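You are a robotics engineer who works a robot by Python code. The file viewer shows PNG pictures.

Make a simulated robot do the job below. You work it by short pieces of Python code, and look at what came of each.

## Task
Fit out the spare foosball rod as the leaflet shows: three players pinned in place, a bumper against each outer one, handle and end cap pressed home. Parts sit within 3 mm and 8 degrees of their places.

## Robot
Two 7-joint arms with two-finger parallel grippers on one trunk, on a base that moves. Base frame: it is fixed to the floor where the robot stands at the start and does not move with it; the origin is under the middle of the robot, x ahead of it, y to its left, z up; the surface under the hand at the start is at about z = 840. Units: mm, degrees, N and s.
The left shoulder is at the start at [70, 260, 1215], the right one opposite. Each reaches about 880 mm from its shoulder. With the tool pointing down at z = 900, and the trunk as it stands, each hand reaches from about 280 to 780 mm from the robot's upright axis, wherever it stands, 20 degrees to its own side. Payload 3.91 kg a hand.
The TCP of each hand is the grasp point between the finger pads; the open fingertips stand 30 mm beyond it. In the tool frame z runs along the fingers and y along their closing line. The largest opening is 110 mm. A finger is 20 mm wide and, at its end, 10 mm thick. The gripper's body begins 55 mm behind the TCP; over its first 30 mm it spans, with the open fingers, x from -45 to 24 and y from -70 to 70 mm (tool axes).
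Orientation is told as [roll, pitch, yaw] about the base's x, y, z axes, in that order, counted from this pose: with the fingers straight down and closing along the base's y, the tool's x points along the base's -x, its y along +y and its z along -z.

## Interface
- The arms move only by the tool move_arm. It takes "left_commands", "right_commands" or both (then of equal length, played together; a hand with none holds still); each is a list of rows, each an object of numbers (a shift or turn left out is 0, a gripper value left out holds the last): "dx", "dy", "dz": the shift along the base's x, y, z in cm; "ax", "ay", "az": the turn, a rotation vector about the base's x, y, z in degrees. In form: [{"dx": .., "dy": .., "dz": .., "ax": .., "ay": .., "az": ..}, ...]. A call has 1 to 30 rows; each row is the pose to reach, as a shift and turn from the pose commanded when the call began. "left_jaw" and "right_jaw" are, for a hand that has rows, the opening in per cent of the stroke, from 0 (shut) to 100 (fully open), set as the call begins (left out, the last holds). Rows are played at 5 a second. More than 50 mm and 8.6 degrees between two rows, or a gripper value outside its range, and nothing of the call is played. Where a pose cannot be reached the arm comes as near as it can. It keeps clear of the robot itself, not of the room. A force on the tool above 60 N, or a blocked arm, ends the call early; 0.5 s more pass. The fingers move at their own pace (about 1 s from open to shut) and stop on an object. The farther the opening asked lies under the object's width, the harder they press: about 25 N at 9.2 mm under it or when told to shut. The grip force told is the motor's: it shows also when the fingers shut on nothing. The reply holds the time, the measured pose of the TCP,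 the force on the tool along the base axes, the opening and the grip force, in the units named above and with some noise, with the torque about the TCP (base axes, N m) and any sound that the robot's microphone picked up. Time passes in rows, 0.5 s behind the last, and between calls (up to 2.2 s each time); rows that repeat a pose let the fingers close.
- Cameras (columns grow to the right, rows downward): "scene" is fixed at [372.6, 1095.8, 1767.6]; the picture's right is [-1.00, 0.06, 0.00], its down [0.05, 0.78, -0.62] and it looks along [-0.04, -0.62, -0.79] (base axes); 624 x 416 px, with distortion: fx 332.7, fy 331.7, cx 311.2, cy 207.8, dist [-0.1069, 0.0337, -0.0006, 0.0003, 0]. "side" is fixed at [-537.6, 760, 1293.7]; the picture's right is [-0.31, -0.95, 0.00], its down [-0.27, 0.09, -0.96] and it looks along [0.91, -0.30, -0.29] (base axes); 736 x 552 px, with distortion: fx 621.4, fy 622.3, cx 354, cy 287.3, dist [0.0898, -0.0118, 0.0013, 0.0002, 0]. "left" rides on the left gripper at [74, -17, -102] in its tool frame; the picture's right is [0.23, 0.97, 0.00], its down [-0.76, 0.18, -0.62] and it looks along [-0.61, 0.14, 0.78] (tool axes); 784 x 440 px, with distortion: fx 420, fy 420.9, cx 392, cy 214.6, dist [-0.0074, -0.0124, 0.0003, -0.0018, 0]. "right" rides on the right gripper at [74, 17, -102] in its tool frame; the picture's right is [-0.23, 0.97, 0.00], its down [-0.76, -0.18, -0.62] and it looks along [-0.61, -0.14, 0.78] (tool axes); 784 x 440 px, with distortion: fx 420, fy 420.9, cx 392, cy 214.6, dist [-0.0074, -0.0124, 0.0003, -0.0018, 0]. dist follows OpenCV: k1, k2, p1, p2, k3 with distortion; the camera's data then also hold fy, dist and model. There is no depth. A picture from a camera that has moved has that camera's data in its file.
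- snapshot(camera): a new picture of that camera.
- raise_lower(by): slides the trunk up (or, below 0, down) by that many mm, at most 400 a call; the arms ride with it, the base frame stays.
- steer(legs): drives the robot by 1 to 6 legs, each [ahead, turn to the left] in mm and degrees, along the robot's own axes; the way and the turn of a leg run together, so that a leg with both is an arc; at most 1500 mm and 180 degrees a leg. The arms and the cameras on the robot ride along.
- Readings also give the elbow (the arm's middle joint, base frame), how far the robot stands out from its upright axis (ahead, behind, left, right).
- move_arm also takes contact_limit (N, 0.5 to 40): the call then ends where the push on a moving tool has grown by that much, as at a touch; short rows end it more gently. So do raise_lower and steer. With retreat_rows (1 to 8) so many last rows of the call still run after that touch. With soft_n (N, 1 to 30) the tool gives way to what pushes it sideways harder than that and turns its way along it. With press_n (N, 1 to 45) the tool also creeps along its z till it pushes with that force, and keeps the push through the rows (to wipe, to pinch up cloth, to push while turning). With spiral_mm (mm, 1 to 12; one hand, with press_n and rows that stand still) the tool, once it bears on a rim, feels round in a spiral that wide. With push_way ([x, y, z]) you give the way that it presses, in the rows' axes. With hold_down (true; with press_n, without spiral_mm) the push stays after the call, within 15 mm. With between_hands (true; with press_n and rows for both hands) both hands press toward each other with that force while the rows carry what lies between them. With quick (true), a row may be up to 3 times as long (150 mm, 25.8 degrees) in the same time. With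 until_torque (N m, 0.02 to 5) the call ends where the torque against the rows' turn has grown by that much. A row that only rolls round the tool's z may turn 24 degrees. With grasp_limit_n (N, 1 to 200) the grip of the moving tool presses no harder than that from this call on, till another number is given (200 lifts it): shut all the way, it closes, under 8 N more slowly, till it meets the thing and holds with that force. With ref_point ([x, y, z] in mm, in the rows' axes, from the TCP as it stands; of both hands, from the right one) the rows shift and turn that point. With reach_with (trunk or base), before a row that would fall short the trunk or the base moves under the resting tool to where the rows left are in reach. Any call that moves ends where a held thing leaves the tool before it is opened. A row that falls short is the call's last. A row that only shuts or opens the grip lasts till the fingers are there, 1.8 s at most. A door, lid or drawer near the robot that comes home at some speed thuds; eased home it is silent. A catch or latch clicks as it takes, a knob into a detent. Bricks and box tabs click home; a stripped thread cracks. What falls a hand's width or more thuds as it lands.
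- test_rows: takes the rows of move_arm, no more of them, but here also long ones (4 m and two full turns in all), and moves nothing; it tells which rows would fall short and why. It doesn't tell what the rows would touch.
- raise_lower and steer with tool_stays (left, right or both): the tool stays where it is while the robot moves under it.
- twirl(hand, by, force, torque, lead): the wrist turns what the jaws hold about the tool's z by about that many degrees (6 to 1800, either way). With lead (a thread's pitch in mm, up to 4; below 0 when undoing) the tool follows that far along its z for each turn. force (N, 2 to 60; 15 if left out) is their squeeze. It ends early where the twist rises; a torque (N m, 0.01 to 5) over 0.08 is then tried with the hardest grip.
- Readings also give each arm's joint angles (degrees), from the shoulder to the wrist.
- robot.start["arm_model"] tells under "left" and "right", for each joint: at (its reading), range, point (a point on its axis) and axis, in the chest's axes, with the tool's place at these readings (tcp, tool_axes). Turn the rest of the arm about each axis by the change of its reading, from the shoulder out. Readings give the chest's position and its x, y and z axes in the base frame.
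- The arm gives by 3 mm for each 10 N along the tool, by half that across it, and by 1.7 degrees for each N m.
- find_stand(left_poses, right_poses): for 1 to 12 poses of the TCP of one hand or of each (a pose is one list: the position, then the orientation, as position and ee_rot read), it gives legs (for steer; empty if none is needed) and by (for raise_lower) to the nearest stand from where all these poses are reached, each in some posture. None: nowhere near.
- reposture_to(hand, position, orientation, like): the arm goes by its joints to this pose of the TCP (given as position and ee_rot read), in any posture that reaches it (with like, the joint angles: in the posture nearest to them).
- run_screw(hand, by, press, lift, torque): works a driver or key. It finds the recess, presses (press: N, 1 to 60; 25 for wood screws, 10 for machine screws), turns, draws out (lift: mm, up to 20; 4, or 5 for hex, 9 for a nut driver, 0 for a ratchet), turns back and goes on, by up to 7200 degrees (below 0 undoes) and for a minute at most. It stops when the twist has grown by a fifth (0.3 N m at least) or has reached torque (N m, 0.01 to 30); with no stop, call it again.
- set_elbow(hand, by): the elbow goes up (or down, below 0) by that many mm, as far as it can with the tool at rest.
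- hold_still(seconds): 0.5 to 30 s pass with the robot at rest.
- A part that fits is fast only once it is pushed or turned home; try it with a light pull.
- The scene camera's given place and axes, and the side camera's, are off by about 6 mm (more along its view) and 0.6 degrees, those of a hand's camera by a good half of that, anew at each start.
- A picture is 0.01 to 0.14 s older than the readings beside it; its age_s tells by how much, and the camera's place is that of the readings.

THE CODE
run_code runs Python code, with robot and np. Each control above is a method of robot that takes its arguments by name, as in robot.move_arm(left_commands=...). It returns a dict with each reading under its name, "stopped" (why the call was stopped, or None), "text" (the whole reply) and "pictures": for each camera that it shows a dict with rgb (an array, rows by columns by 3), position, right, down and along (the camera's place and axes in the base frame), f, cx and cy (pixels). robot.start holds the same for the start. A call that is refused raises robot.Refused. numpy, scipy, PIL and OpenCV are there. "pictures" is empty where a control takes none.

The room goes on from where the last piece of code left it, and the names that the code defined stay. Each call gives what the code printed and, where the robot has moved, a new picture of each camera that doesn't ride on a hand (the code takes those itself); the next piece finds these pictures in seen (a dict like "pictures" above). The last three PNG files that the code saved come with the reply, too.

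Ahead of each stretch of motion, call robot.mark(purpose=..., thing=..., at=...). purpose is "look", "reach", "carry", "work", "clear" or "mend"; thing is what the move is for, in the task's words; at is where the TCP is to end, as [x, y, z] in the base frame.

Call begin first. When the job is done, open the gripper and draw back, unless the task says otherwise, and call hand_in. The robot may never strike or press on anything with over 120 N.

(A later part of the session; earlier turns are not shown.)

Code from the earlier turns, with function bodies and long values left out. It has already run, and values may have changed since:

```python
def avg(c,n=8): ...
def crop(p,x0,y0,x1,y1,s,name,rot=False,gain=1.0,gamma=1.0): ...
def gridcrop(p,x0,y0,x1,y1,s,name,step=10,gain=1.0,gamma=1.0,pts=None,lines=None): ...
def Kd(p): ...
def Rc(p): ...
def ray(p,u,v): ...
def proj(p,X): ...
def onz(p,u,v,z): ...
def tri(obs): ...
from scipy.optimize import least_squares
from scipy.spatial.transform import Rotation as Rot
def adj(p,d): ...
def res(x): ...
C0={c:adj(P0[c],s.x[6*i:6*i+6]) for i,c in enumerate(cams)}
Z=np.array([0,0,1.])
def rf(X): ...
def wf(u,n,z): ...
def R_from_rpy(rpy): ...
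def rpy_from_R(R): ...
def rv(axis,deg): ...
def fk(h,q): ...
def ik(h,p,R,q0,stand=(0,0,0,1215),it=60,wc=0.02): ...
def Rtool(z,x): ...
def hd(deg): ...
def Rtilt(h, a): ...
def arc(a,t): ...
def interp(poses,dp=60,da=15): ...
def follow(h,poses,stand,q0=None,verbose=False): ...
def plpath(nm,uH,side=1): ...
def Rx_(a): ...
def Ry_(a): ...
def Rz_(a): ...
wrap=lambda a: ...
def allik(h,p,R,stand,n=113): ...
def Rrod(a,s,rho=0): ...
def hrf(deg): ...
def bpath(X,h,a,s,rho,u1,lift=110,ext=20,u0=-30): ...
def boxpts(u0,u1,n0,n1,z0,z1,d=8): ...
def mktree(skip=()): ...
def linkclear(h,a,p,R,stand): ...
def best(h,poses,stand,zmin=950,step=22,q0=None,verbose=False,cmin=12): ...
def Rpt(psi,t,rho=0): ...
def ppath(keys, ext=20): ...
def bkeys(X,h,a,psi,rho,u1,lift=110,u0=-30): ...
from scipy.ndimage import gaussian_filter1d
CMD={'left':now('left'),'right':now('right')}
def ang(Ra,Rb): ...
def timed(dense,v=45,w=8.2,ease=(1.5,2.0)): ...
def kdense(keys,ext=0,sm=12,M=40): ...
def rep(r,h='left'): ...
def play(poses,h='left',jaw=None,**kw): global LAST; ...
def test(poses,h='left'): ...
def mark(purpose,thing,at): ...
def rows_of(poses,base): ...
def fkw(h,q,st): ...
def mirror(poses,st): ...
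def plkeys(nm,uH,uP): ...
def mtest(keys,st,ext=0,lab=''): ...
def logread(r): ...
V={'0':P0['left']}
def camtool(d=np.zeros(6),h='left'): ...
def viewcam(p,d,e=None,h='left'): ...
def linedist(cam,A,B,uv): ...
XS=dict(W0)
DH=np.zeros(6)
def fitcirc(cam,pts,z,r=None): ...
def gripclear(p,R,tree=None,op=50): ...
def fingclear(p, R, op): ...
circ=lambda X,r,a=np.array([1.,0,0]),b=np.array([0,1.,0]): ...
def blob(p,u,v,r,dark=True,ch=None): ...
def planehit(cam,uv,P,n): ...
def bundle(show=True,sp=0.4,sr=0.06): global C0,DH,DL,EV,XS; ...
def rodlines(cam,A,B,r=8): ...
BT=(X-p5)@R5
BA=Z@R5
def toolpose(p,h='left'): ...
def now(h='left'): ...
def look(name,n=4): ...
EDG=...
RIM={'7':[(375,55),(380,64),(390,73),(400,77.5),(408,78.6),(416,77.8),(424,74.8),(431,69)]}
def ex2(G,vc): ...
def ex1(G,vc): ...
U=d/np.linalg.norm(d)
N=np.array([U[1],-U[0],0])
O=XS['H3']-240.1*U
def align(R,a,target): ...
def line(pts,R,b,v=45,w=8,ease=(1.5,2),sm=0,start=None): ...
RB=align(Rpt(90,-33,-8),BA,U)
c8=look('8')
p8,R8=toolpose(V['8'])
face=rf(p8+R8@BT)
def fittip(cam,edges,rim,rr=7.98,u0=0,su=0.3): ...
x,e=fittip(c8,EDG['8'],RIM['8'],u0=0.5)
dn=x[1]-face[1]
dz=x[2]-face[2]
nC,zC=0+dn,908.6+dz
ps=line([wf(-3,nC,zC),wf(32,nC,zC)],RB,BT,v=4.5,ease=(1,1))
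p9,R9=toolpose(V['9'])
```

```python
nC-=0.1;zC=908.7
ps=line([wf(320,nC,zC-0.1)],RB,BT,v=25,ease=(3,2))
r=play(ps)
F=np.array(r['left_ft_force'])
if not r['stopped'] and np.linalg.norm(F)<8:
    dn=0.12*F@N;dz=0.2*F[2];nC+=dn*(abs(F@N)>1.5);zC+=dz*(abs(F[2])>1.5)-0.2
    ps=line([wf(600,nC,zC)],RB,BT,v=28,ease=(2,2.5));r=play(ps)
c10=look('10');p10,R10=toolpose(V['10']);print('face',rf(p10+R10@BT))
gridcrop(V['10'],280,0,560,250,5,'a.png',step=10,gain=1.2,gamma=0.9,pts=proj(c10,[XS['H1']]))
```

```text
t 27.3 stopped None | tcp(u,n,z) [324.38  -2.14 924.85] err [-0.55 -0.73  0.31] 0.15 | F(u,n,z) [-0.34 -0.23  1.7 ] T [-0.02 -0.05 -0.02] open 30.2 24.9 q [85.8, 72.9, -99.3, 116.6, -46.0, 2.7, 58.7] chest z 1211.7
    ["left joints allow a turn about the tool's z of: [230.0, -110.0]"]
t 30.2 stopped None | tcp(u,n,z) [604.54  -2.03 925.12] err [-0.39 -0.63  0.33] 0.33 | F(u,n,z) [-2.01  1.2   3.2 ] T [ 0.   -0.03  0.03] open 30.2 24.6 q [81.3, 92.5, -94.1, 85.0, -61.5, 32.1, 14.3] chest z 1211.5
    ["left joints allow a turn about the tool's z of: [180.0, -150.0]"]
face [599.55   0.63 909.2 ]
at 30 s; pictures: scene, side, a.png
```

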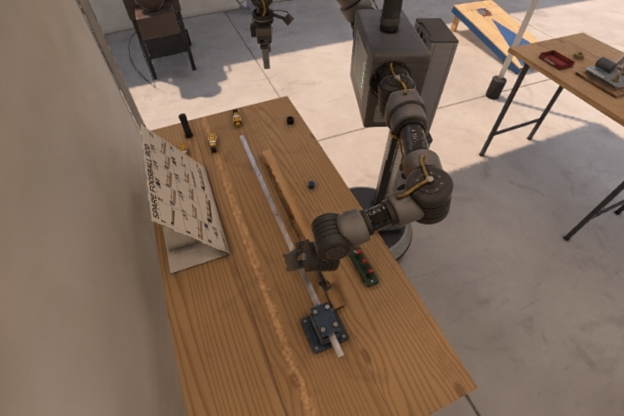

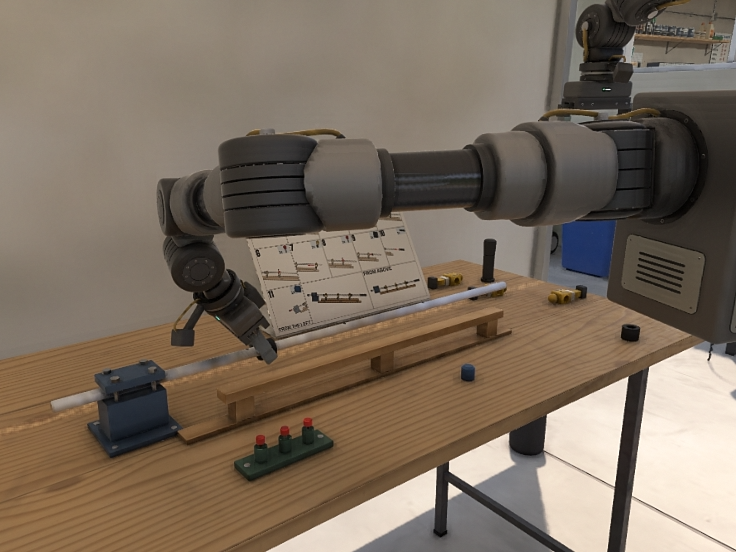

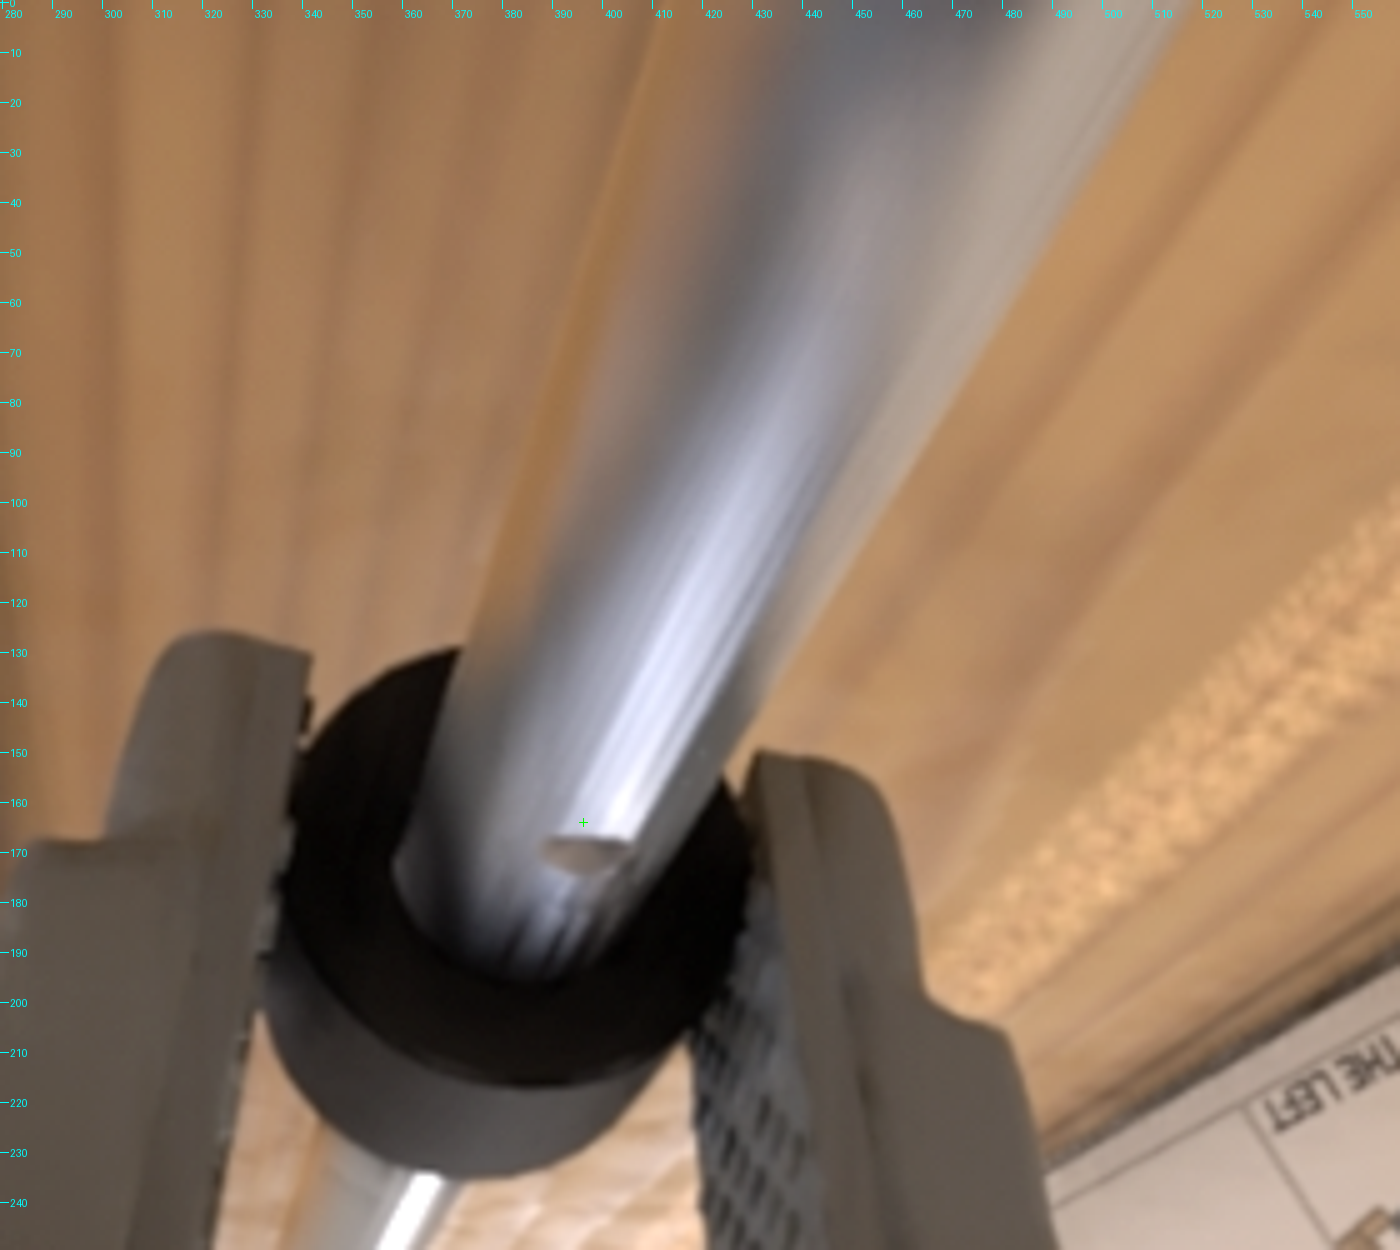

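```python
c7c=viewcam(V['7'],DH,EV['7']);Cr=C0['right']
def t2(a,b): X,e=tri([(Cr,*a),(c7c,*b)]);return X
hB=t2((447.9,199.1),(547.1,135.6));hC=t2((496.3,253.3),(747.8,144.1))
s1=[t2((437.6,195.8),(519.5,141.3)),t2((456,189.3),(549,119.5)),t2((443,207.7),(549.5,146.3)),t2((461.3,201.3),(581,126.3))]
Lb=(s1[0]-s1[1]+s1[2]-s1[3]);Lb/=np.linalg.norm(Lb);Bb=np.cross(Z,Lb);Bb/=np.linalg.norm(Bb);M=np.array([Lb,Bb,np.cross(Lb,Bb)]).T
print('axis',Lb,np.degrees(np.arctan2(Lb[1],Lb[0])),'hole',hB)
for nm,X in [('stripe',s) for s in s1]+[('bore',t2((442.3,183.6),(520,111))),('head',t2((429.3,200),(516,137.5))),('foot top',t2((498.5,182.5),(650,67))),('shorts near top foot-side',t2((468.5,182),(571,97)))]: print(nm,(X-hB)@M)
X=t2((490.5,240),(720.7,121.7));print('C bore',X-hC,np.linalg.norm((X-hC)[:2]))
```

```text
axis [ 0.2  -0.98 -0.01] -78.3845355905763 hole [723.12 -19.62 862.64]
stripe [ 10.63 -11.2    0.44]
stripe [-15.25 -10.88   0.07]
stripe [11.2  10.98 -0.28]
stripe [-15.23  10.66   0.09]
bore [  0.21 -17.37 -12.96]
head [ 26.05  -1.22 -11.37]
foot top [-69.12  -1.03   2.53]
shorts near top foot-side [-33.9  -12.98  -2.14]
C bore [-16.53  -5.11 -12.93] 17.30535320590882
at 30 s; pictures: none, as the robot has not moved
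```

```python
Xh=planehit(c10,(397,170),wf(0,0,917.4),Z);print('hole by this view',rf(Xh))
uF=600+(rf(Xh)[0]*0.5+620*0.5+17.3+22.9-1.5-599.55);print(uF)
zC+=0.5;nC+=0.1
ps=line([wf(uF,nC,zC)],RB,BT,v=14,ease=(1.5,2))
print(gripclear(*ps[-1],op=32))
r=play(ps);print('face',rf(now()[0]+now()[1]@BT))
PL={'A':(XS['plA'],100.8),'B':(XS['plB'],-78.2),'C':(XS['plC'],-68.9)}
for leg,zc in (((120,-25),1400),((105,-27),1400),((130,-22),1405)):
    st=(*arc(*leg),zc);o=[]
    for nm,uH in [('B',620),('C',430),('A',240)]:
        m,pa=best('left',plpath(nm,uH,1),st);o.append((nm,m,None if pa is None else round(pa[:,11].min())))
    print(leg,o,'bump',best('left',ppath(bkeys(wf(-88,-240,855),-150,33,-90,8,212)),st)[0])
for nm in 'ABC': print(nm,gripclear(*plpath(nm,240)[0],op=50))
```

```text
hole by this view [619.94   0.22 917.4 ]
659.1191482802934
[41, 91, 59, 12, 0, 104]
t 31.7 stopped None | tcp(u,n,z) [664.36  -2.41 926.4 ] err [ 0.32 -1.11  1.12] 0.23 | F(u,n,z) [-0.49  0.78  0.  ] T [ 0.   -0.07  0.  ] open 30.2 24.5 q [79.6, 90.4, -92.3, 69.2, -70.4, 37.7, -0.8] chest z 1211.5
    ["left joints allow a turn about the tool's z of: [170.0, -170.0]"]
face [659.39   0.23 910.48]
(120, -25) [('B', 14, 112), ('C', 14, 61), ('A', 14, 144)] bump 12
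(105, -27) [('B', 8, 112), ('C', 15, 61), ('A', 15, 144)] bump 12
(130, -22) [('B', 15, 112), ('C', 9, 61), ('A', 15, 144)] bump 12
A [155, 187, 169, 130, 166, 76]
B [69, 87, 75, 49, 83, 76]
C [71, 50, 57, 31, 86, 76]
at 32 s; pictures: scene, side
```

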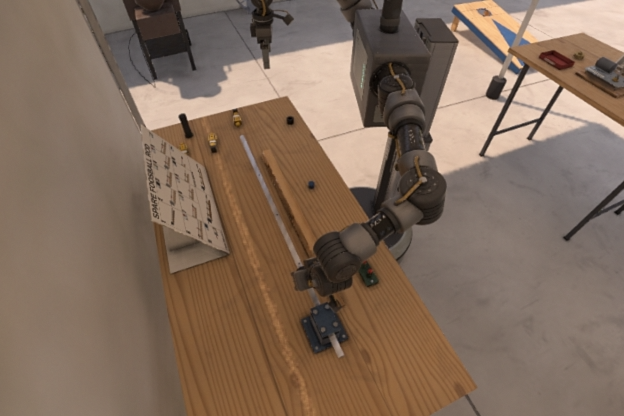

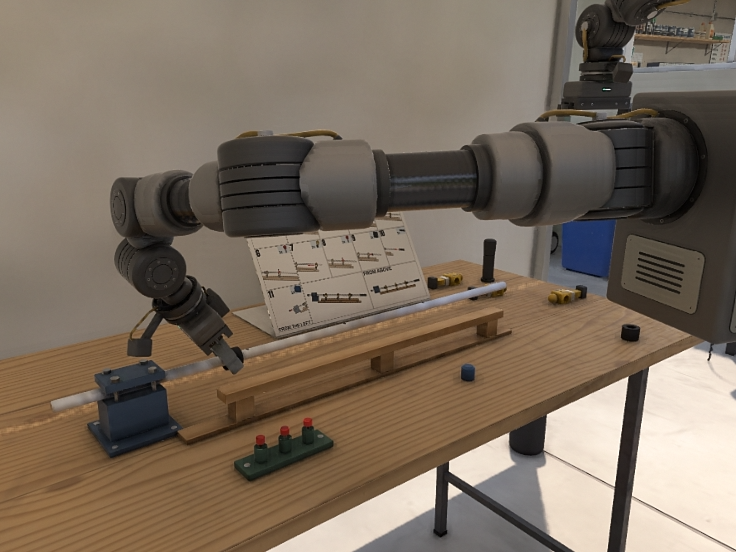

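```python
ST1=(*arc(120,-25),1400)
def plgrip(nm):
    X,a=PL[nm];p=X-35*hd(a);p[2]=862;return p,a-19.4
gB,psB=plgrip('B')
tgt=rv([0,0,1],25)@(gB-[ST1[0],ST1[1],0]);tgt[2]=985;print(rf(tgt))
p_,R_=CMD['left'];g0=p_+20*R_[:,2]
mark('clear','bumper',tgt)
ps=timed(kdense([(g0,90,-33,-8),(g0+42*Z-3*N,90,-31,-8),(wf(560,5,985),55,-18,-4),(tgt-20*Z,psB+25,0,0)],20,sm=8),ease=(3,2))
print(len(ps),[min(gripclear(*q)[:4]) for q in ps])
r=test(ps)
if 'every row' in r['text']:
    r=play([CMD['left']],jaw=50)
    r=play(ps)
```

```text
[249.68  27.55 985.  ]
24 [20, 44, 68, 85, 105, 120, 125, 127, 128, 130, 131, 133, 134, 134, 132, 130, 128, 126, 125, 124, 123, 123, 122, 122]
every row is in reach
t 32.4 stopped None | tcp(u,n,z) [664.94  -2.52 925.91] err [ 0.9  -1.21  0.62] 0.24 | F(u,n,z) [-0.07  0.19  0.1 ] T [-0.04 -0.    0.  ] open 50.0 0.0 q [79.5, 90.4, -92.3, 69.2, -70.4, 37.7, -0.8] chest z 1211.7
    ["left joints allow a turn about the tool's z of: [170.0, -170.0]"]
t 39.6 stopped None | tcp(u,n,z) [248.81  26.61 984.56] err [-0.87 -0.94 -0.44] 0.52 | F(u,n,z) [-0.33  0.63 -0.4 ] T [-0.01  0.03  0.03] open 50.0 0.0 q [-62.6, 146.8, 50.7, 104.0, -61.9, 17.0, -76.1] chest z 1209.5
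    ["left joints allow a turn about the tool's z of: [90.0, -250.0]"]
at 40 s; pictures: scene, side
```

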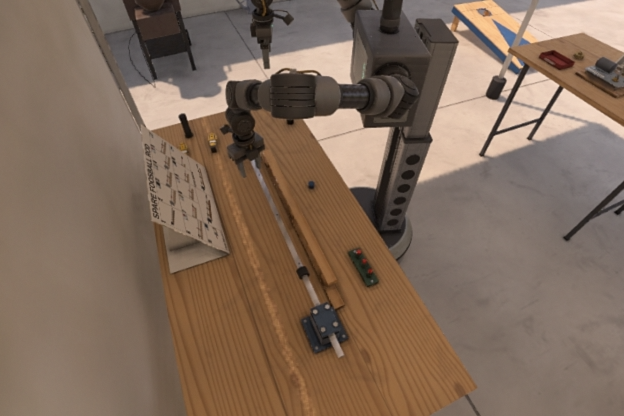

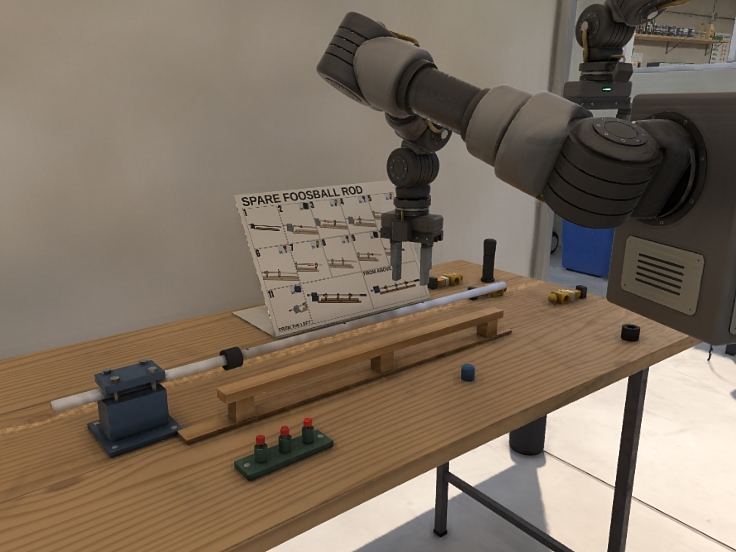

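```python
mark('reach','player',gB)
r=robot.raise_lower(by=190);LAST=r;print(r['text'])
if not r['stopped']:
    r=robot.steer(legs=[[120,-25]]);LAST=r;print(r['text'])
CMD['left']=now();CMD['right']=now('right')
print(rf(CMD['left'][0]))
c11=look('11');gridcrop(V['11'],0,0,784,440,2,'a.png',step=20,gain=1.3,pts=proj(c11,[XS[n] for n in ('H2','H3','tip','cap','plA','plB','plC','lf1')]))
```

```text
t: 42.5
left_position: [527.2, 290.5, 1174.4]
left_ee_rot: [0.5, 0.0, 126.9]
left_ft_force: [0.2, -0.1, -0.8]
left_ft_torque: [0.02, -0.01, 0.02]
left_opening: 50.0
left_grasp_force: 0.1
left_joint angles: [-62.8, 146.7, 50.9, 104.0, -61.9, 16.8, -76.1]
left_elbow: [370.9, 448.6, 1535.4]
right_position: [455.3, -31.9, 1405.2]
right_ee_rot: [-0.1, 0.0, 0.0]
right_ft_force: [-0.2, 0.1, 0.7]
right_ft_torque: [-0.03, 0.0, -0.04]
right_opening: 110.1
right_grasp_force: 0.0
right_joint angles: [144.9, 1.7, -118.5, 97.4, -55.4, 51.1, -172.3]
right_elbow: [300.5, -243.2, 1702.6]
trunk travel left (down, up): [-912.0, 28.0]
robot x, y, heading: [2.0, -2.0, 0.1]
stands out: [612.0, 284.0, 529.0, 330.0]
chest position: [1.7, 0.5, 1402.0]
chest axes: [[1.0, 0.0, -0.0007], [0.0, 1.0, -0.0001], [0.0007, 0.0001, 1.0]]
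t: 44.3
left_position: [713.8, 20.6, 1176.0]
left_ee_rot: [0.3, 0.3, 102.1]
left_ft_force: [-0.7, -0.1, 0.2]
left_ft_torque: [-0.03, 0.02, -0.01]
left_opening: 50.0
left_grasp_force: 0.0
left_joint angles: [-62.7, 146.8, 50.8, 104.1, -61.9, 16.7, -75.9]
left_elbow: [640.5, 225.2, 1535.3]
right_position: [514.4, -240.2, 1407.3]
right_ee_rot: [-0.1, -0.2, -24.7]
right_ft_force: [0.3, 0.8, -0.2]
right_ft_torque: [-0.02, -0.04, 0.0]
right_opening: 110.1
right_grasp_force: 0.0
right_joint angles: [145.0, 1.7, -118.5, 97.3, -55.4, 51.2, -172.4]
right_elbow: [286.5, -371.6, 1698.9]
trunk travel left (down, up): [-911.0, 29.0]
robot x, y, heading: [117.5, -25.6, -24.9]
stands out: [608.0, 284.0, 531.0, 327.0]
chest position: [113.2, -21.1, 1401.7]
chest axes: [[0.9083, -0.4182, 0.0025], [0.4182, 0.9083, -0.0021], [-0.0014, 0.003, 1.0]]
[ -66.58  114.12 1176.02]
at 44 s; pictures: scene, side, a.png
```

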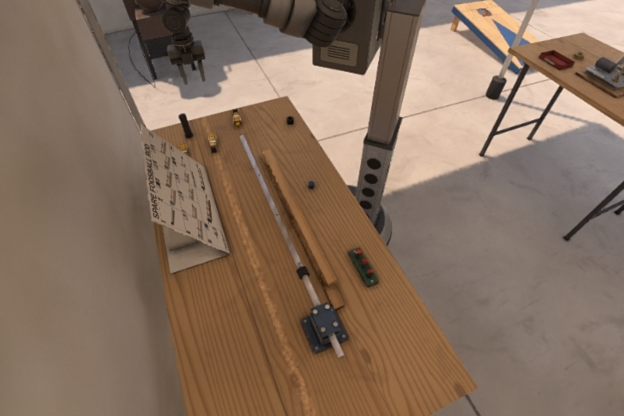

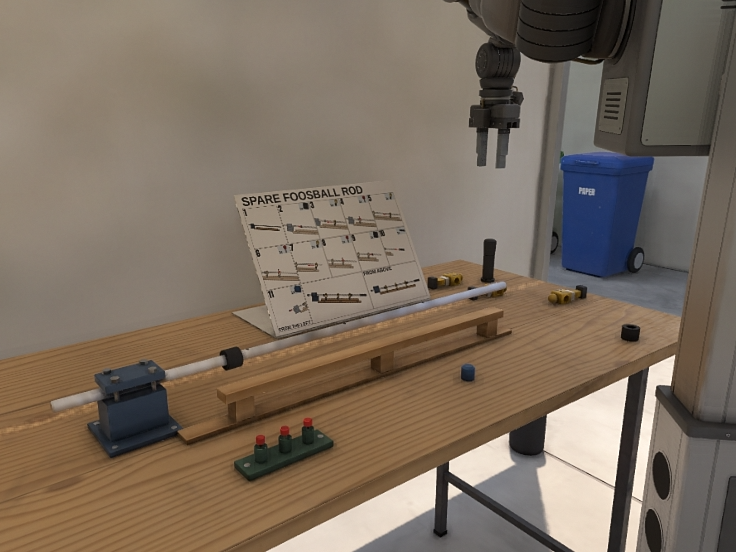

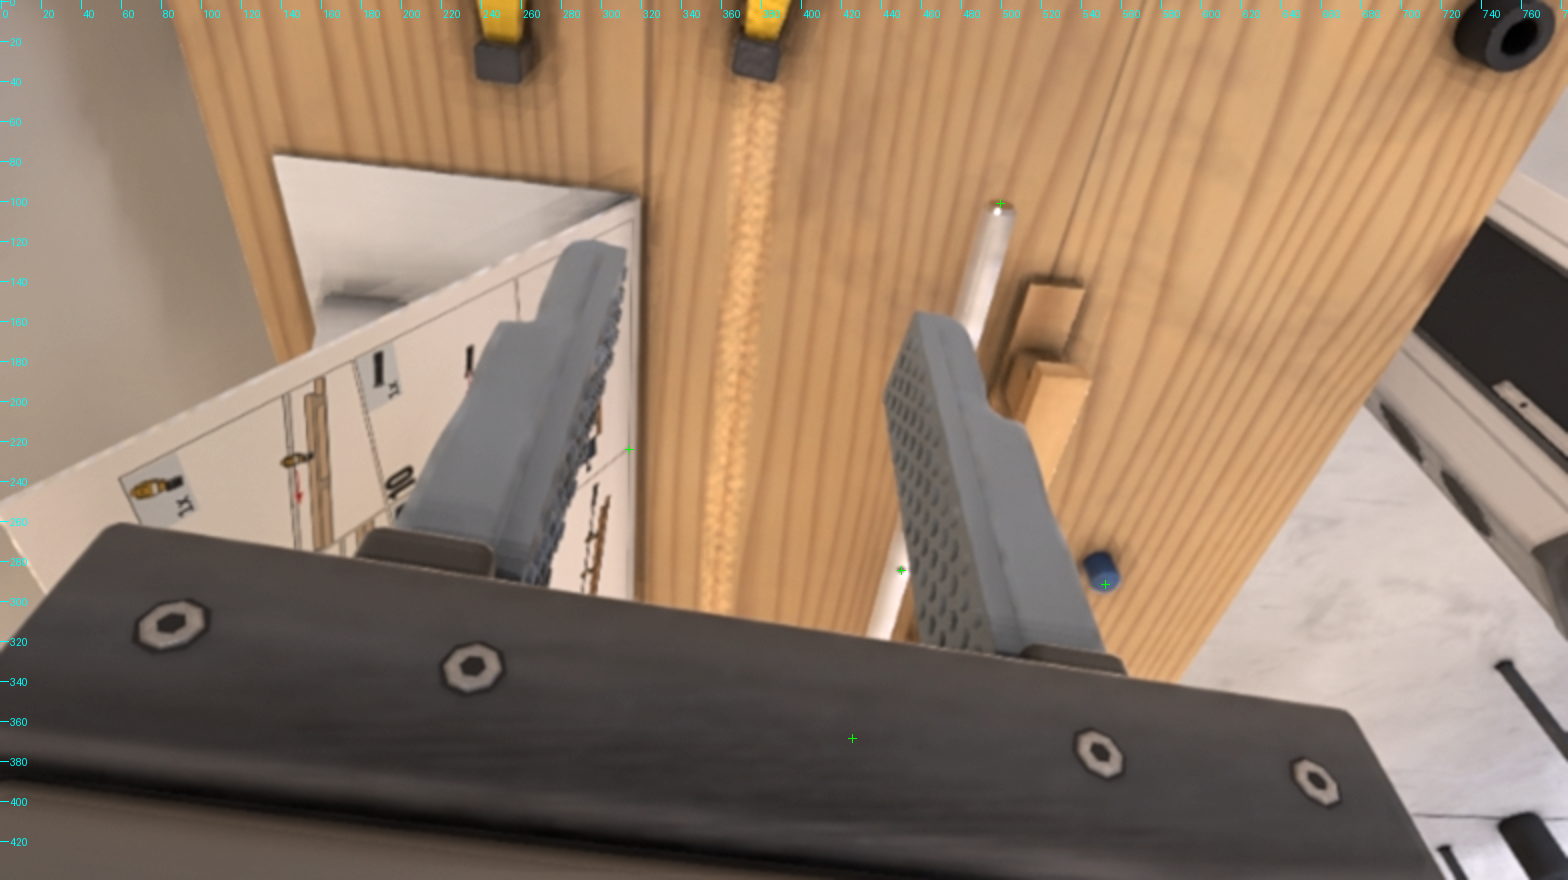

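```python
ST1=(114.5,-22.5,-24.8,1402)
qn=np.array(LAST['left_joint angles']);print(fkw('left',qn,ST1)[0],LAST['left_position'])
for zt in (1000,1060,1120):
    pt=gB.copy();pt[2]=zt;Rt=Rpt(psB,0)
    a=allik('left',pt,Rt,ST1,n=337);a=a[(a[:,2]<-40)&(a[:,0]>30)&(a[:,1]<80)];q1=a[np.argmax(a[:,7])][:7];print(zt,np.round(q1))
    for f in np.linspace(0,1,9):
        x,R,pts=fkw('left',qn+(q1-qn)*f,ST1);print('  ',np.round(rf(x)),np.round(rf(pts[3])),min(gripclear(x,R)))
mt=[(pt,Rpt(psB,0)),(gB,Rpt(psB,0))]
test(mt+timed(kdense([(gB,psB,0,0),(gB+60*Z,psB,0,0),(wf(-40,-35,919),0,0,0),(wf(620,-35,919),0,0,0)],0,sm=0)))
```

```text
[ 714.27   19.17 1176.1 ] [713.8, 20.6, 1176.0]
1000 [  91.   32. -122.   92.  -58.   -0.  -84.]
   [ -68.  114. 1176.] [ 153.  113. 1536.] 207
   [  79.  238. 1229.] [ 280.   99. 1577.] 116
   [ 224.  272. 1220.] [ 395.   71. 1556.] 88
   [ 296.  247. 1142.] [ 468.   50. 1483.] 52
   [ 270.  197. 1041.] [ 480.   51. 1388.] 46
   [173. 142. 969.] [ 431.   74. 1310.] 46
   [ 61.  94. 944.] [ 338.  108. 1278.] 44
   [-23.  77. 955.] [ 227.  134. 1307.] 38
   [ -73.  115. 1000.] [ 126.  131. 1389.] 98
1060 [  99.   33. -124.   97.  -60.    4.  -80.]
   [ -68.  114. 1176.] [ 153.  113. 1536.] 207
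   [  80.  234. 1235.] [ 282.   97. 1581.] 123
   [ 220.  264. 1229.] [ 399.   67. 1560.] 95
   [ 283.  238. 1154.] [ 471.   47. 1486.] 65
   [ 247.  190. 1062.] [ 480.   51. 1392.] 62
   [ 144.  137. 1003.] [ 427.   79. 1320.] 66
   [ 36.  90. 989.] [ 332.  117. 1300.] 73
   [ -39.   74. 1009.] [ 224.  141. 1343.] 84
   [ -73.  115. 1060.] [ 133.  131. 1439.] 127
1120 [ 108.   33. -125.  101.  -63.   10.  -78.]
   [ -68.  114. 1176.] [ 153.  113. 1536.] 207
   [  80.  231. 1241.] [ 284.   94. 1585.] 130
   [ 216.  258. 1238.] [ 403.   62. 1564.] 100
   [ 271.  231. 1167.] [ 474.   43. 1488.] 78
   [ 226.  185. 1083.] [ 480.   51. 1395.] 77
   [ 119.  133. 1036.] [ 423.   84. 1329.] 84
   [  14.   88. 1035.] [ 326.  124. 1321.] 112
   [ -51.   73. 1062.] [ 223.  145. 1379.] 136
   [ -73.  115. 1120.] [ 141.  126. 1487.] 173
left hand would fall short: row 1, 2, 3, 4, 5, 6, 7, 8, 9, 10, 11, 12, 13, 14, 15, 16, 17, 18, 19, 20, 21, 22, 23, 24, 25, 26, 27 (row 1: joint 1, 2 at its end (1 is at the shoulder); short by 29.0 mm and 0.0 degrees; another posture of the arm reaches the last pose; with reach_with the robot looks for a place from which the rows are in reach)
at 44 s; pictures: scene, side
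```

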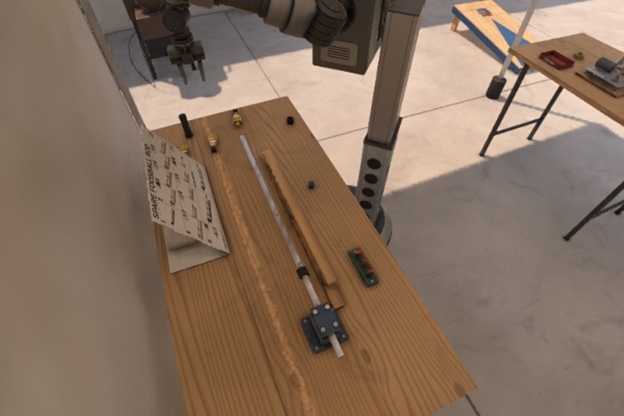

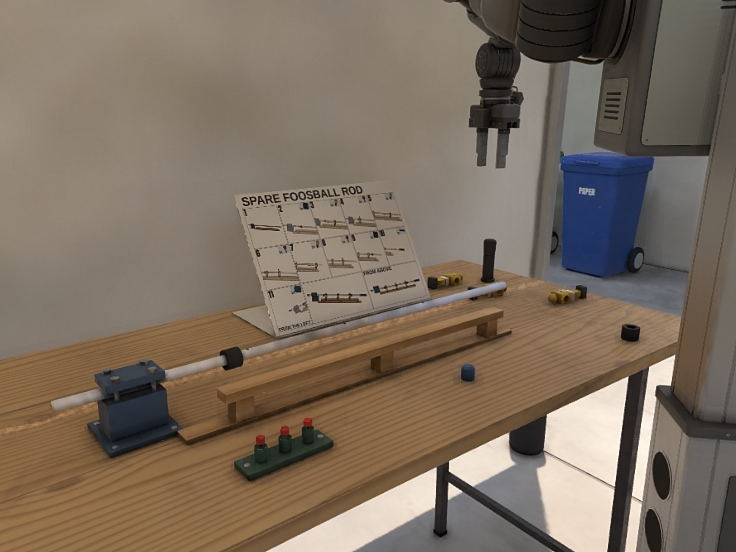

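```python
res_=[]
p0_=fkw('left',qn,ST1)[0]
for ut in (-70,0,70,140):
  for nt in (110,40,-30):
    for zt in (1080,1130,1180):
      pt=wf(ut,nt,zt);Rt=Rpt(psB,0)
      a=allik('left',pt,Rt,ST1,n=57);a=a[(a[:,2]<-40)&(a[:,0]>30)&(a[:,1]<80)&(a[:,7]>10)]
      for q1 in a[::2,:7]:
        tr=[fkw('left',qn+(q1-qn)*f,ST1) for f in np.linspace(0,1,15)]
        d=pt-p0_;dev=max(np.linalg.norm(t[0]-p0_-d*np.clip((t[0]-p0_)@d/(d@d),0,1)) for t in tr)
        res_.append((round(dev),ut,nt,zt,round(min(t[0][2] for t in tr)-min(zt,1176)),min(min(gripclear(*t[:2])) for t in tr[2:11:2]),np.round(q1).tolist()))
res_.sort(key=lambda x:x[0])
for x in res_[:14]: print(x)
print([x for x in res_ if x[1]==-70][:5])
```

```text
(227, 140, 110, 1130, -42, 127, [120.0, 67.0, -132.0, 127.0, -72.0, 1.0, -88.0])
(235, 70, 110, 1180, -74, 120, [127.0, 53.0, -136.0, 123.0, -66.0, 10.0, -80.0])
(239, 70, 110, 1180, -68, 122, [122.0, 55.0, -128.0, 123.0, -72.0, 10.0, -80.0])
(253, 140, 110, 1080, -30, 110, [111.0, 66.0, -132.0, 124.0, -66.0, -6.0, -90.0])
(256, 70, 110, 1130, -58, 109, [116.0, 54.0, -131.0, 121.0, -66.0, 3.0, -81.0])
(256, 140, 110, 1080, -22, 112, [102.0, 68.0, -120.0, 123.0, -72.0, -6.0, -91.0])
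(260, 70, 110, 1130, -51, 112, [111.0, 57.0, -122.0, 121.0, -72.0, 2.0, -82.0])
(277, 70, 110, 1080, -47, 95, [110.0, 53.0, -134.0, 119.0, -60.0, -2.0, -83.0])
(282, 70, 110, 1080, -41, 97, [104.0, 56.0, -125.0, 118.0, -66.0, -3.0, -84.0])
(284, 0, 110, 1180, -91, 104, [124.0, 41.0, -136.0, 115.0, -60.0, 14.0, -76.0])
(285, 70, 110, 1080, -34, 99, [98.0, 58.0, -115.0, 118.0, -72.0, -4.0, -85.0])
(289, 0, 110, 1180, -85, 105, [120.0, 44.0, -129.0, 115.0, -66.0, 12.0, -77.0])
(292, 0, 110, 1180, -80, 107, [116.0, 46.0, -121.0, 115.0, -72.0, 11.0, -78.0])
(293, 70, 40, 1080, -41, 97, [109.0, 49.0, -133.0, 132.0, -60.0, -9.0, -68.0])
[(295, -70, -30, 1180, -71, 113, [125.0, 20.0, -133.0, 127.0, -48.0, 10.0, -45.0]), (298, -70, -30, 1180, -71, 116, [122.0, 23.0, -128.0, 127.0, -54.0, 10.0, -45.0]), (300, -70, -30, 1180, -71, 119, [118.0, 25.0, -122.0, 127.0, -60.0, 10.0, -46.0]), (302, -70, -30, 1180, -70, 122, [114.0, 27.0, -116.0, 127.0, -66.0, 9.0, -46.0]), (304, -70, -30, 1130, -62, 102, [117.0, 19.0, -134.0, 126.0, -48.0, 3.0, -46.0])]
at 44 s; pictures: none, as the robot has not moved
```

```python
pt=wf(-60,95,1160);Rt=Rpt(psB,0)
a=allik('left',pt,Rt,ST1,n=337);a=a[(a[:,2]<-40)&(a[:,0]>30)&(a[:,1]<80)];q1=a[np.argmin(np.abs(a[:,2]+122))][:7];print(np.round(q1))
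print(min(min(gripclear(*fkw('left',qn+(q1-qn)*f,ST1)[:2])) for f in np.linspace(0,1,21)))
mark('reach','player',gB)
try:
    r=robot.reposture_to(hand='left',position=pt.tolist(),orientation=rpy_from_R(Rt).tolist(),like=q1.tolist())
    LAST=r;CMD['left']=(pt,Rt);rep(r)
except robot.Refused as e: print('refused',e)
```

```text
[ 112.   36. -122.  108.  -67.   11.  -74.]
92
t 50.5 stopped None | tcp(u,n,z) [ -60.85   94.86 1159.35] err [-0.85 -0.14 -0.65] 0.15 | F(u,n,z) [ 0.35 -0.41  0.3 ] T [0.   0.02 0.01] open 50.0 0.1 q [110.8, 37.0, -118.5, 108.6, -70.1, 10.7, -74.0] chest z 1400.0
at 51 s; pictures: scene, side
```

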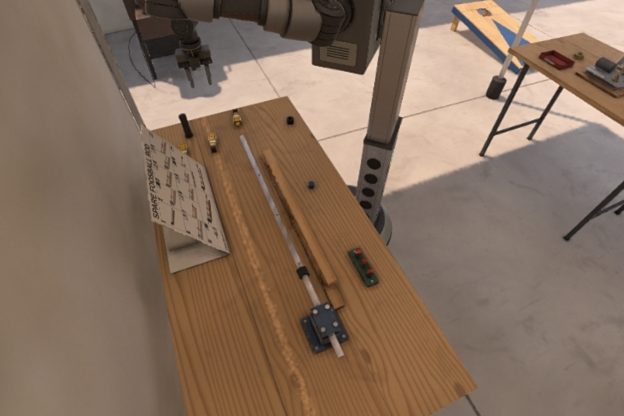

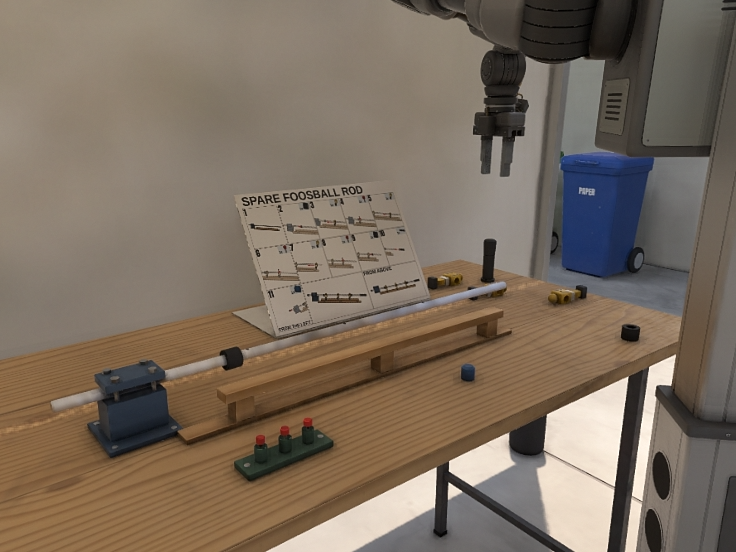

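```python
def ktest(keys,ext=0,start=None):
    ks=[start]+keys
    L=np.array([max(np.linalg.norm(b[0]-a[0])/120,abs(b[1]-a[1])/40,abs(b[2]-a[2])/25,1) for a,b in zip(ks[:-1],ks[1:])])
    n=np.ceil(L).astype(int)
    while n.sum()>30: n[np.argmax(n)]-=1
    ps=[]
    for a,b,m in zip(ks[:-1],ks[1:],n):
        for i in range(1,m+1):
            k=[x+(y-x)*i/m for x,y in zip(a,b)];R=Rpt(*k[1:]);ps.append((k[0]-ext*R[:,2],R))
    try: t=robot.test_rows(left_commands=rows_of(ps,CMD['left']))['text']
    except robot.Refused as e: t='REFUSED '+str(e)
    print(n.cumsum().tolist(),t[:200]);return 'every row' in t
gB[2]=873;gC,psC=plgrip('C');gC[2]=873
ks=[(gB,psB,0,0),(gB+70*Z,psB,0,0),(wf(-40,-35,930),0,0,0),(wf(620,-35,930),0,0,0),(wf(620,-35,990),0,0,0),(wf(709,-191,950),0,0,0),(wf(709,-191,897),0,0,0),(wf(709,-191,990),0,0,0),(wf(620,0,990),0,0,0),(wf(620,0,950),0,0,0),(wf(620,0,1000),0,0,0),(wf(100,30,1000),-60,0,0),(gC+80*Z,psC,0,0),(gC,psC,0,0)]
ok=ktest(ks,0,(pt,psB,0,0))
ps=timed(kdense([(pt,psB,0,0),(gB+52*Z,psB,0,0)]),ease=(1.5,2.5))
r=play(ps);c12=look('12')
gridcrop(V['12'],200,0,600,300,4,'a.png',step=10,gain=1.2,pts=proj(c12,[XS['plB']]))
```

```text
[3, 4, 7, 12, 13, 15, 16, 17, 19, 20, 21, 26, 29, 30] every row is in reach
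t 52.7 stopped None | tcp(u,n,z) [-73.41 116.02 924.61] err [-0.17  1.29 -0.39] 0.13 | F(u,n,z) [ 0.5  -1.73  0.  ] T [ 0.01 -0.02 -0.01] open 50.0 0.1 q [82.4, 29.7, -123.8, 83.0, -52.0, -2.3, -88.8] chest z 1397.8
    ["left joints allow a turn about the tool's z of: [90.0, -280.0]"]
at 53 s; pictures: scene, side, a.png
```

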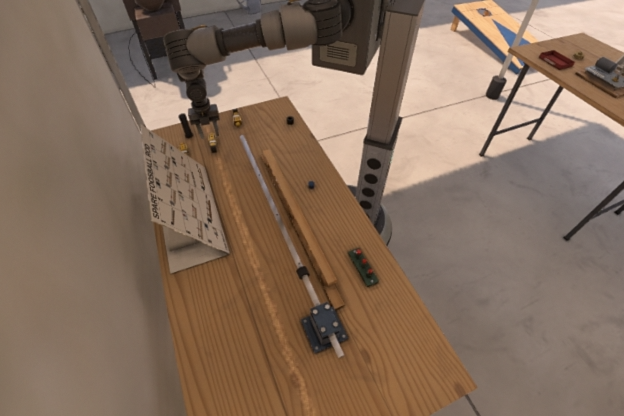

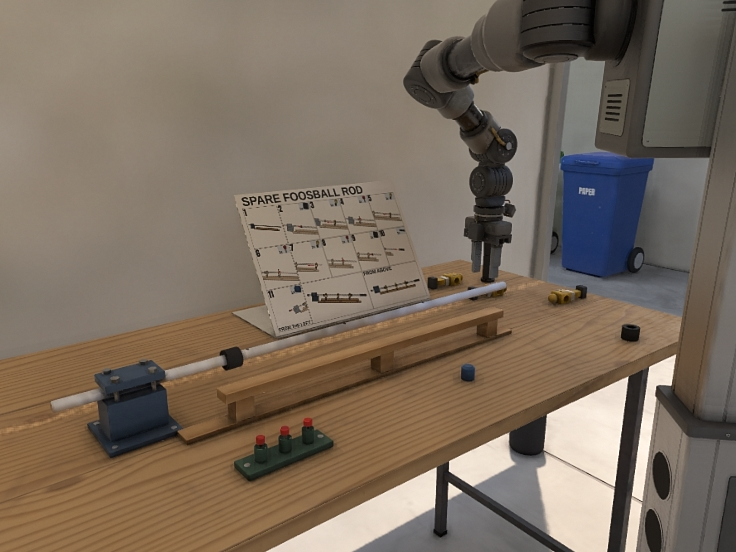

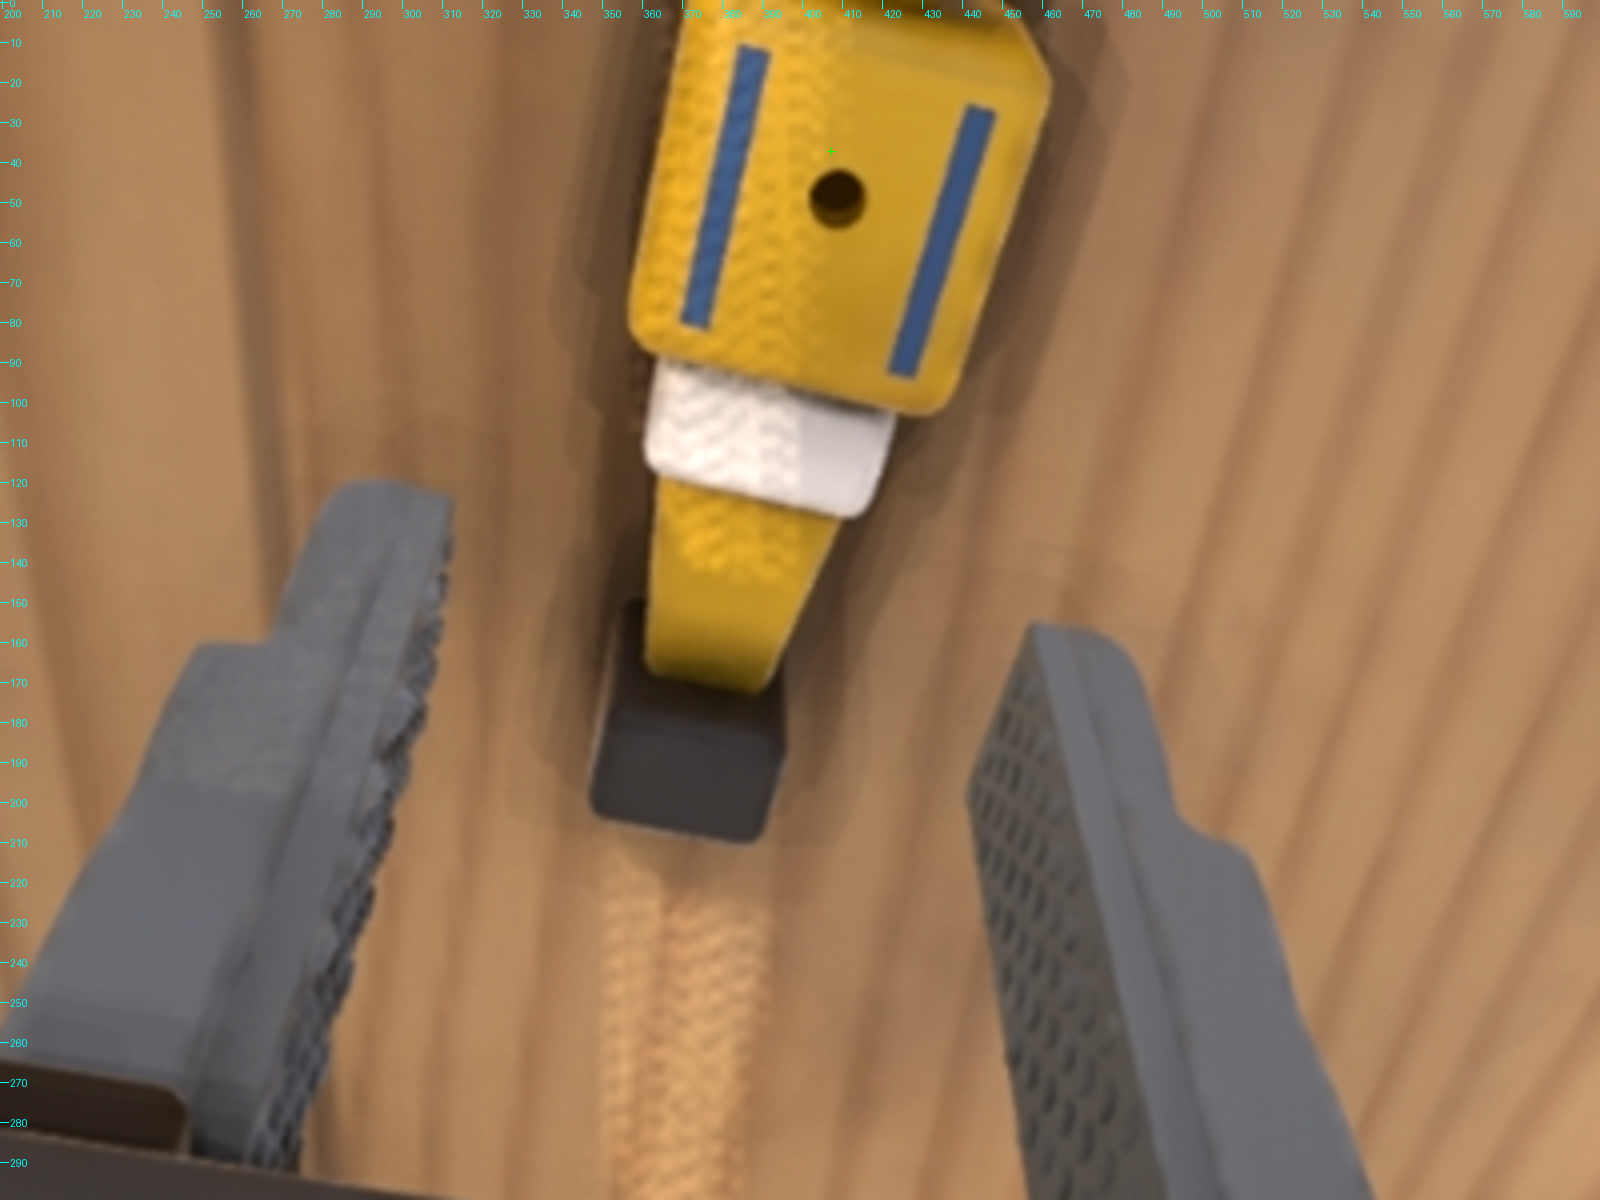

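```python
print(proj(c12,[XS['plB']]),rf(XS['plB']))
X,e=tri([(c12,408.9,49.2),(viewcam(V['7'],DH),547.1,135.6)]);print('tri',rf(X),e)
ZP=864.5
h=onz(c12,408.9,49.2,ZP);s=[onz(c12,*q,ZP) for q in [(388,11),(373.3,81),(444.7,26.3),(424.8,93.3)]]
L=s[0]-s[1]+s[2]-s[3];L/=np.linalg.norm(L);M=np.array([L,np.cross(Z,L),Z]).T
print(rf(h),np.degrees(np.arctan2(L[1],L[0])))
for q in s: print('stripe',(q-h)@M)
for nm,q,dz in [('torso low',(394,95.5),-1),('torso L',(358.5,68),-2),('torso R',(449,66),-2),('torso top',(415,3),-3),('shorts low',(387,123.5),-2.5),('shorts L',(361.5,105),-3),('shorts R',(420,112),-3),('foot low',(369,207.3),2.5),('foot up',(372,182),2.5),('footL',(347.5,195),2),('footR',(393,198),2),('hole L',(401.7,49),0),('hole R',(416.1,49.4),0)]: print(nm,(onz(c12,*q,ZP+dz)-h)@M)
```

```text
[[407.37  37.36]] [-107.93  110.11  862.16]
tri [-105.1   108.69  865.52] [array([ 1.6, -0.8]), array([ 1.2, -0.1])]
[-104.44  109.16  864.5 ] -77.80339878986062
stripe [11.02 10.5   0.  ]
stripe [-14.89  10.44   0.  ]
stripe [ 10.79 -10.53   0.  ]
stripe [-15.04 -10.47   0.  ]
torso low [-19.16   1.12  -1.  ]
torso L [-11.95  16.97  -2.  ]
torso R [ -3.09 -16.89  -2.  ]
torso top [15.16  1.61 -3.  ]
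shorts low [-32.45   0.99  -2.5 ]
shorts L [-27.02  12.99  -3.  ]
shorts R [-24.43 -11.28  -3.  ]
foot low [-74.06   0.17   2.5 ]
foot up [-59.65   1.68   2.5 ]
footL [-69.7   11.24   2.  ]
footR [-66.52  -9.71   2.  ]
hole L [-0.55  2.62  0.  ]
hole R [ 0.55 -2.63  0.  ]
at 53 s; pictures: none, as the robot has not moved
```

```python
def grab_player(cam,huv,suv,name):
    global CMD
    h=onz(cam,*huv,865);s=[onz(cam,*q,865) for q in suv]
    L=s[0]-s[1]+s[2]-s[3];L/=np.linalg.norm(L)
    g=h-31.8*L;g[2]=873;psi=np.degrees(np.arctan2(L@U,L@N))
    p_,R_=now();off=CMD['left'][0]-p_
    print('hole',rf(h),'psi',psi,'offset',off)
    R=Rpt(psi,0);g=g+0.7*off
    ps=line([g+30*Z,g],R,np.zeros(3),v=16,sm=5,ease=(1,2))
    mark('reach','player',g)
    r=play(ps)
    if r['stopped']: return
    r=play([ps[-1]],jaw=0)
    return look(name),psi
c13,psi_=grab_player(c12,(408.9,49.2),[(388,11),(373.3,81),(444.7,26.3),(424.8,93.3)],'13')
gridcrop(V['13'],240,0,560,300,4,'a.png',step=10,gain=1.2)
```

```text
hole [-104.59  109.19  865.  ] psi -97.20424103999501 offset [-1.27 -0.27  0.39]
t 54.1 stopped None | tcp(u,n,z) [-73.92 111.72 873.03] err [-0.99 -0.56 -0.24] 0.34 | F(u,n,z) [-0.66 -0.23 -0.2 ] T [-0.01  0.01  0.  ] open 50.0 0.1 q [76.3, 26.7, -124.5, 75.5, -47.8, -2.6, -91.7] chest z 1397.8
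    ["left joints allow a turn about the tool's z of: [90.0, -290.0]"]
t 55.2 stopped None | tcp(u,n,z) [-73.61 111.17 872.62] err [-0.68 -1.11 -0.65] 0.07 | F(u,n,z) [-0.53  1.19  0.5 ] T [ 0.02 -0.    0.02] open 23.8 24.8 q [76.2, 26.8, -124.4, 75.5, -47.8, -2.7, -91.4] chest z 1397.8
    ["left joints allow a turn about the tool's z of: [90.0, -290.0]"]
at 55 s; pictures: scene, side, a.png
```

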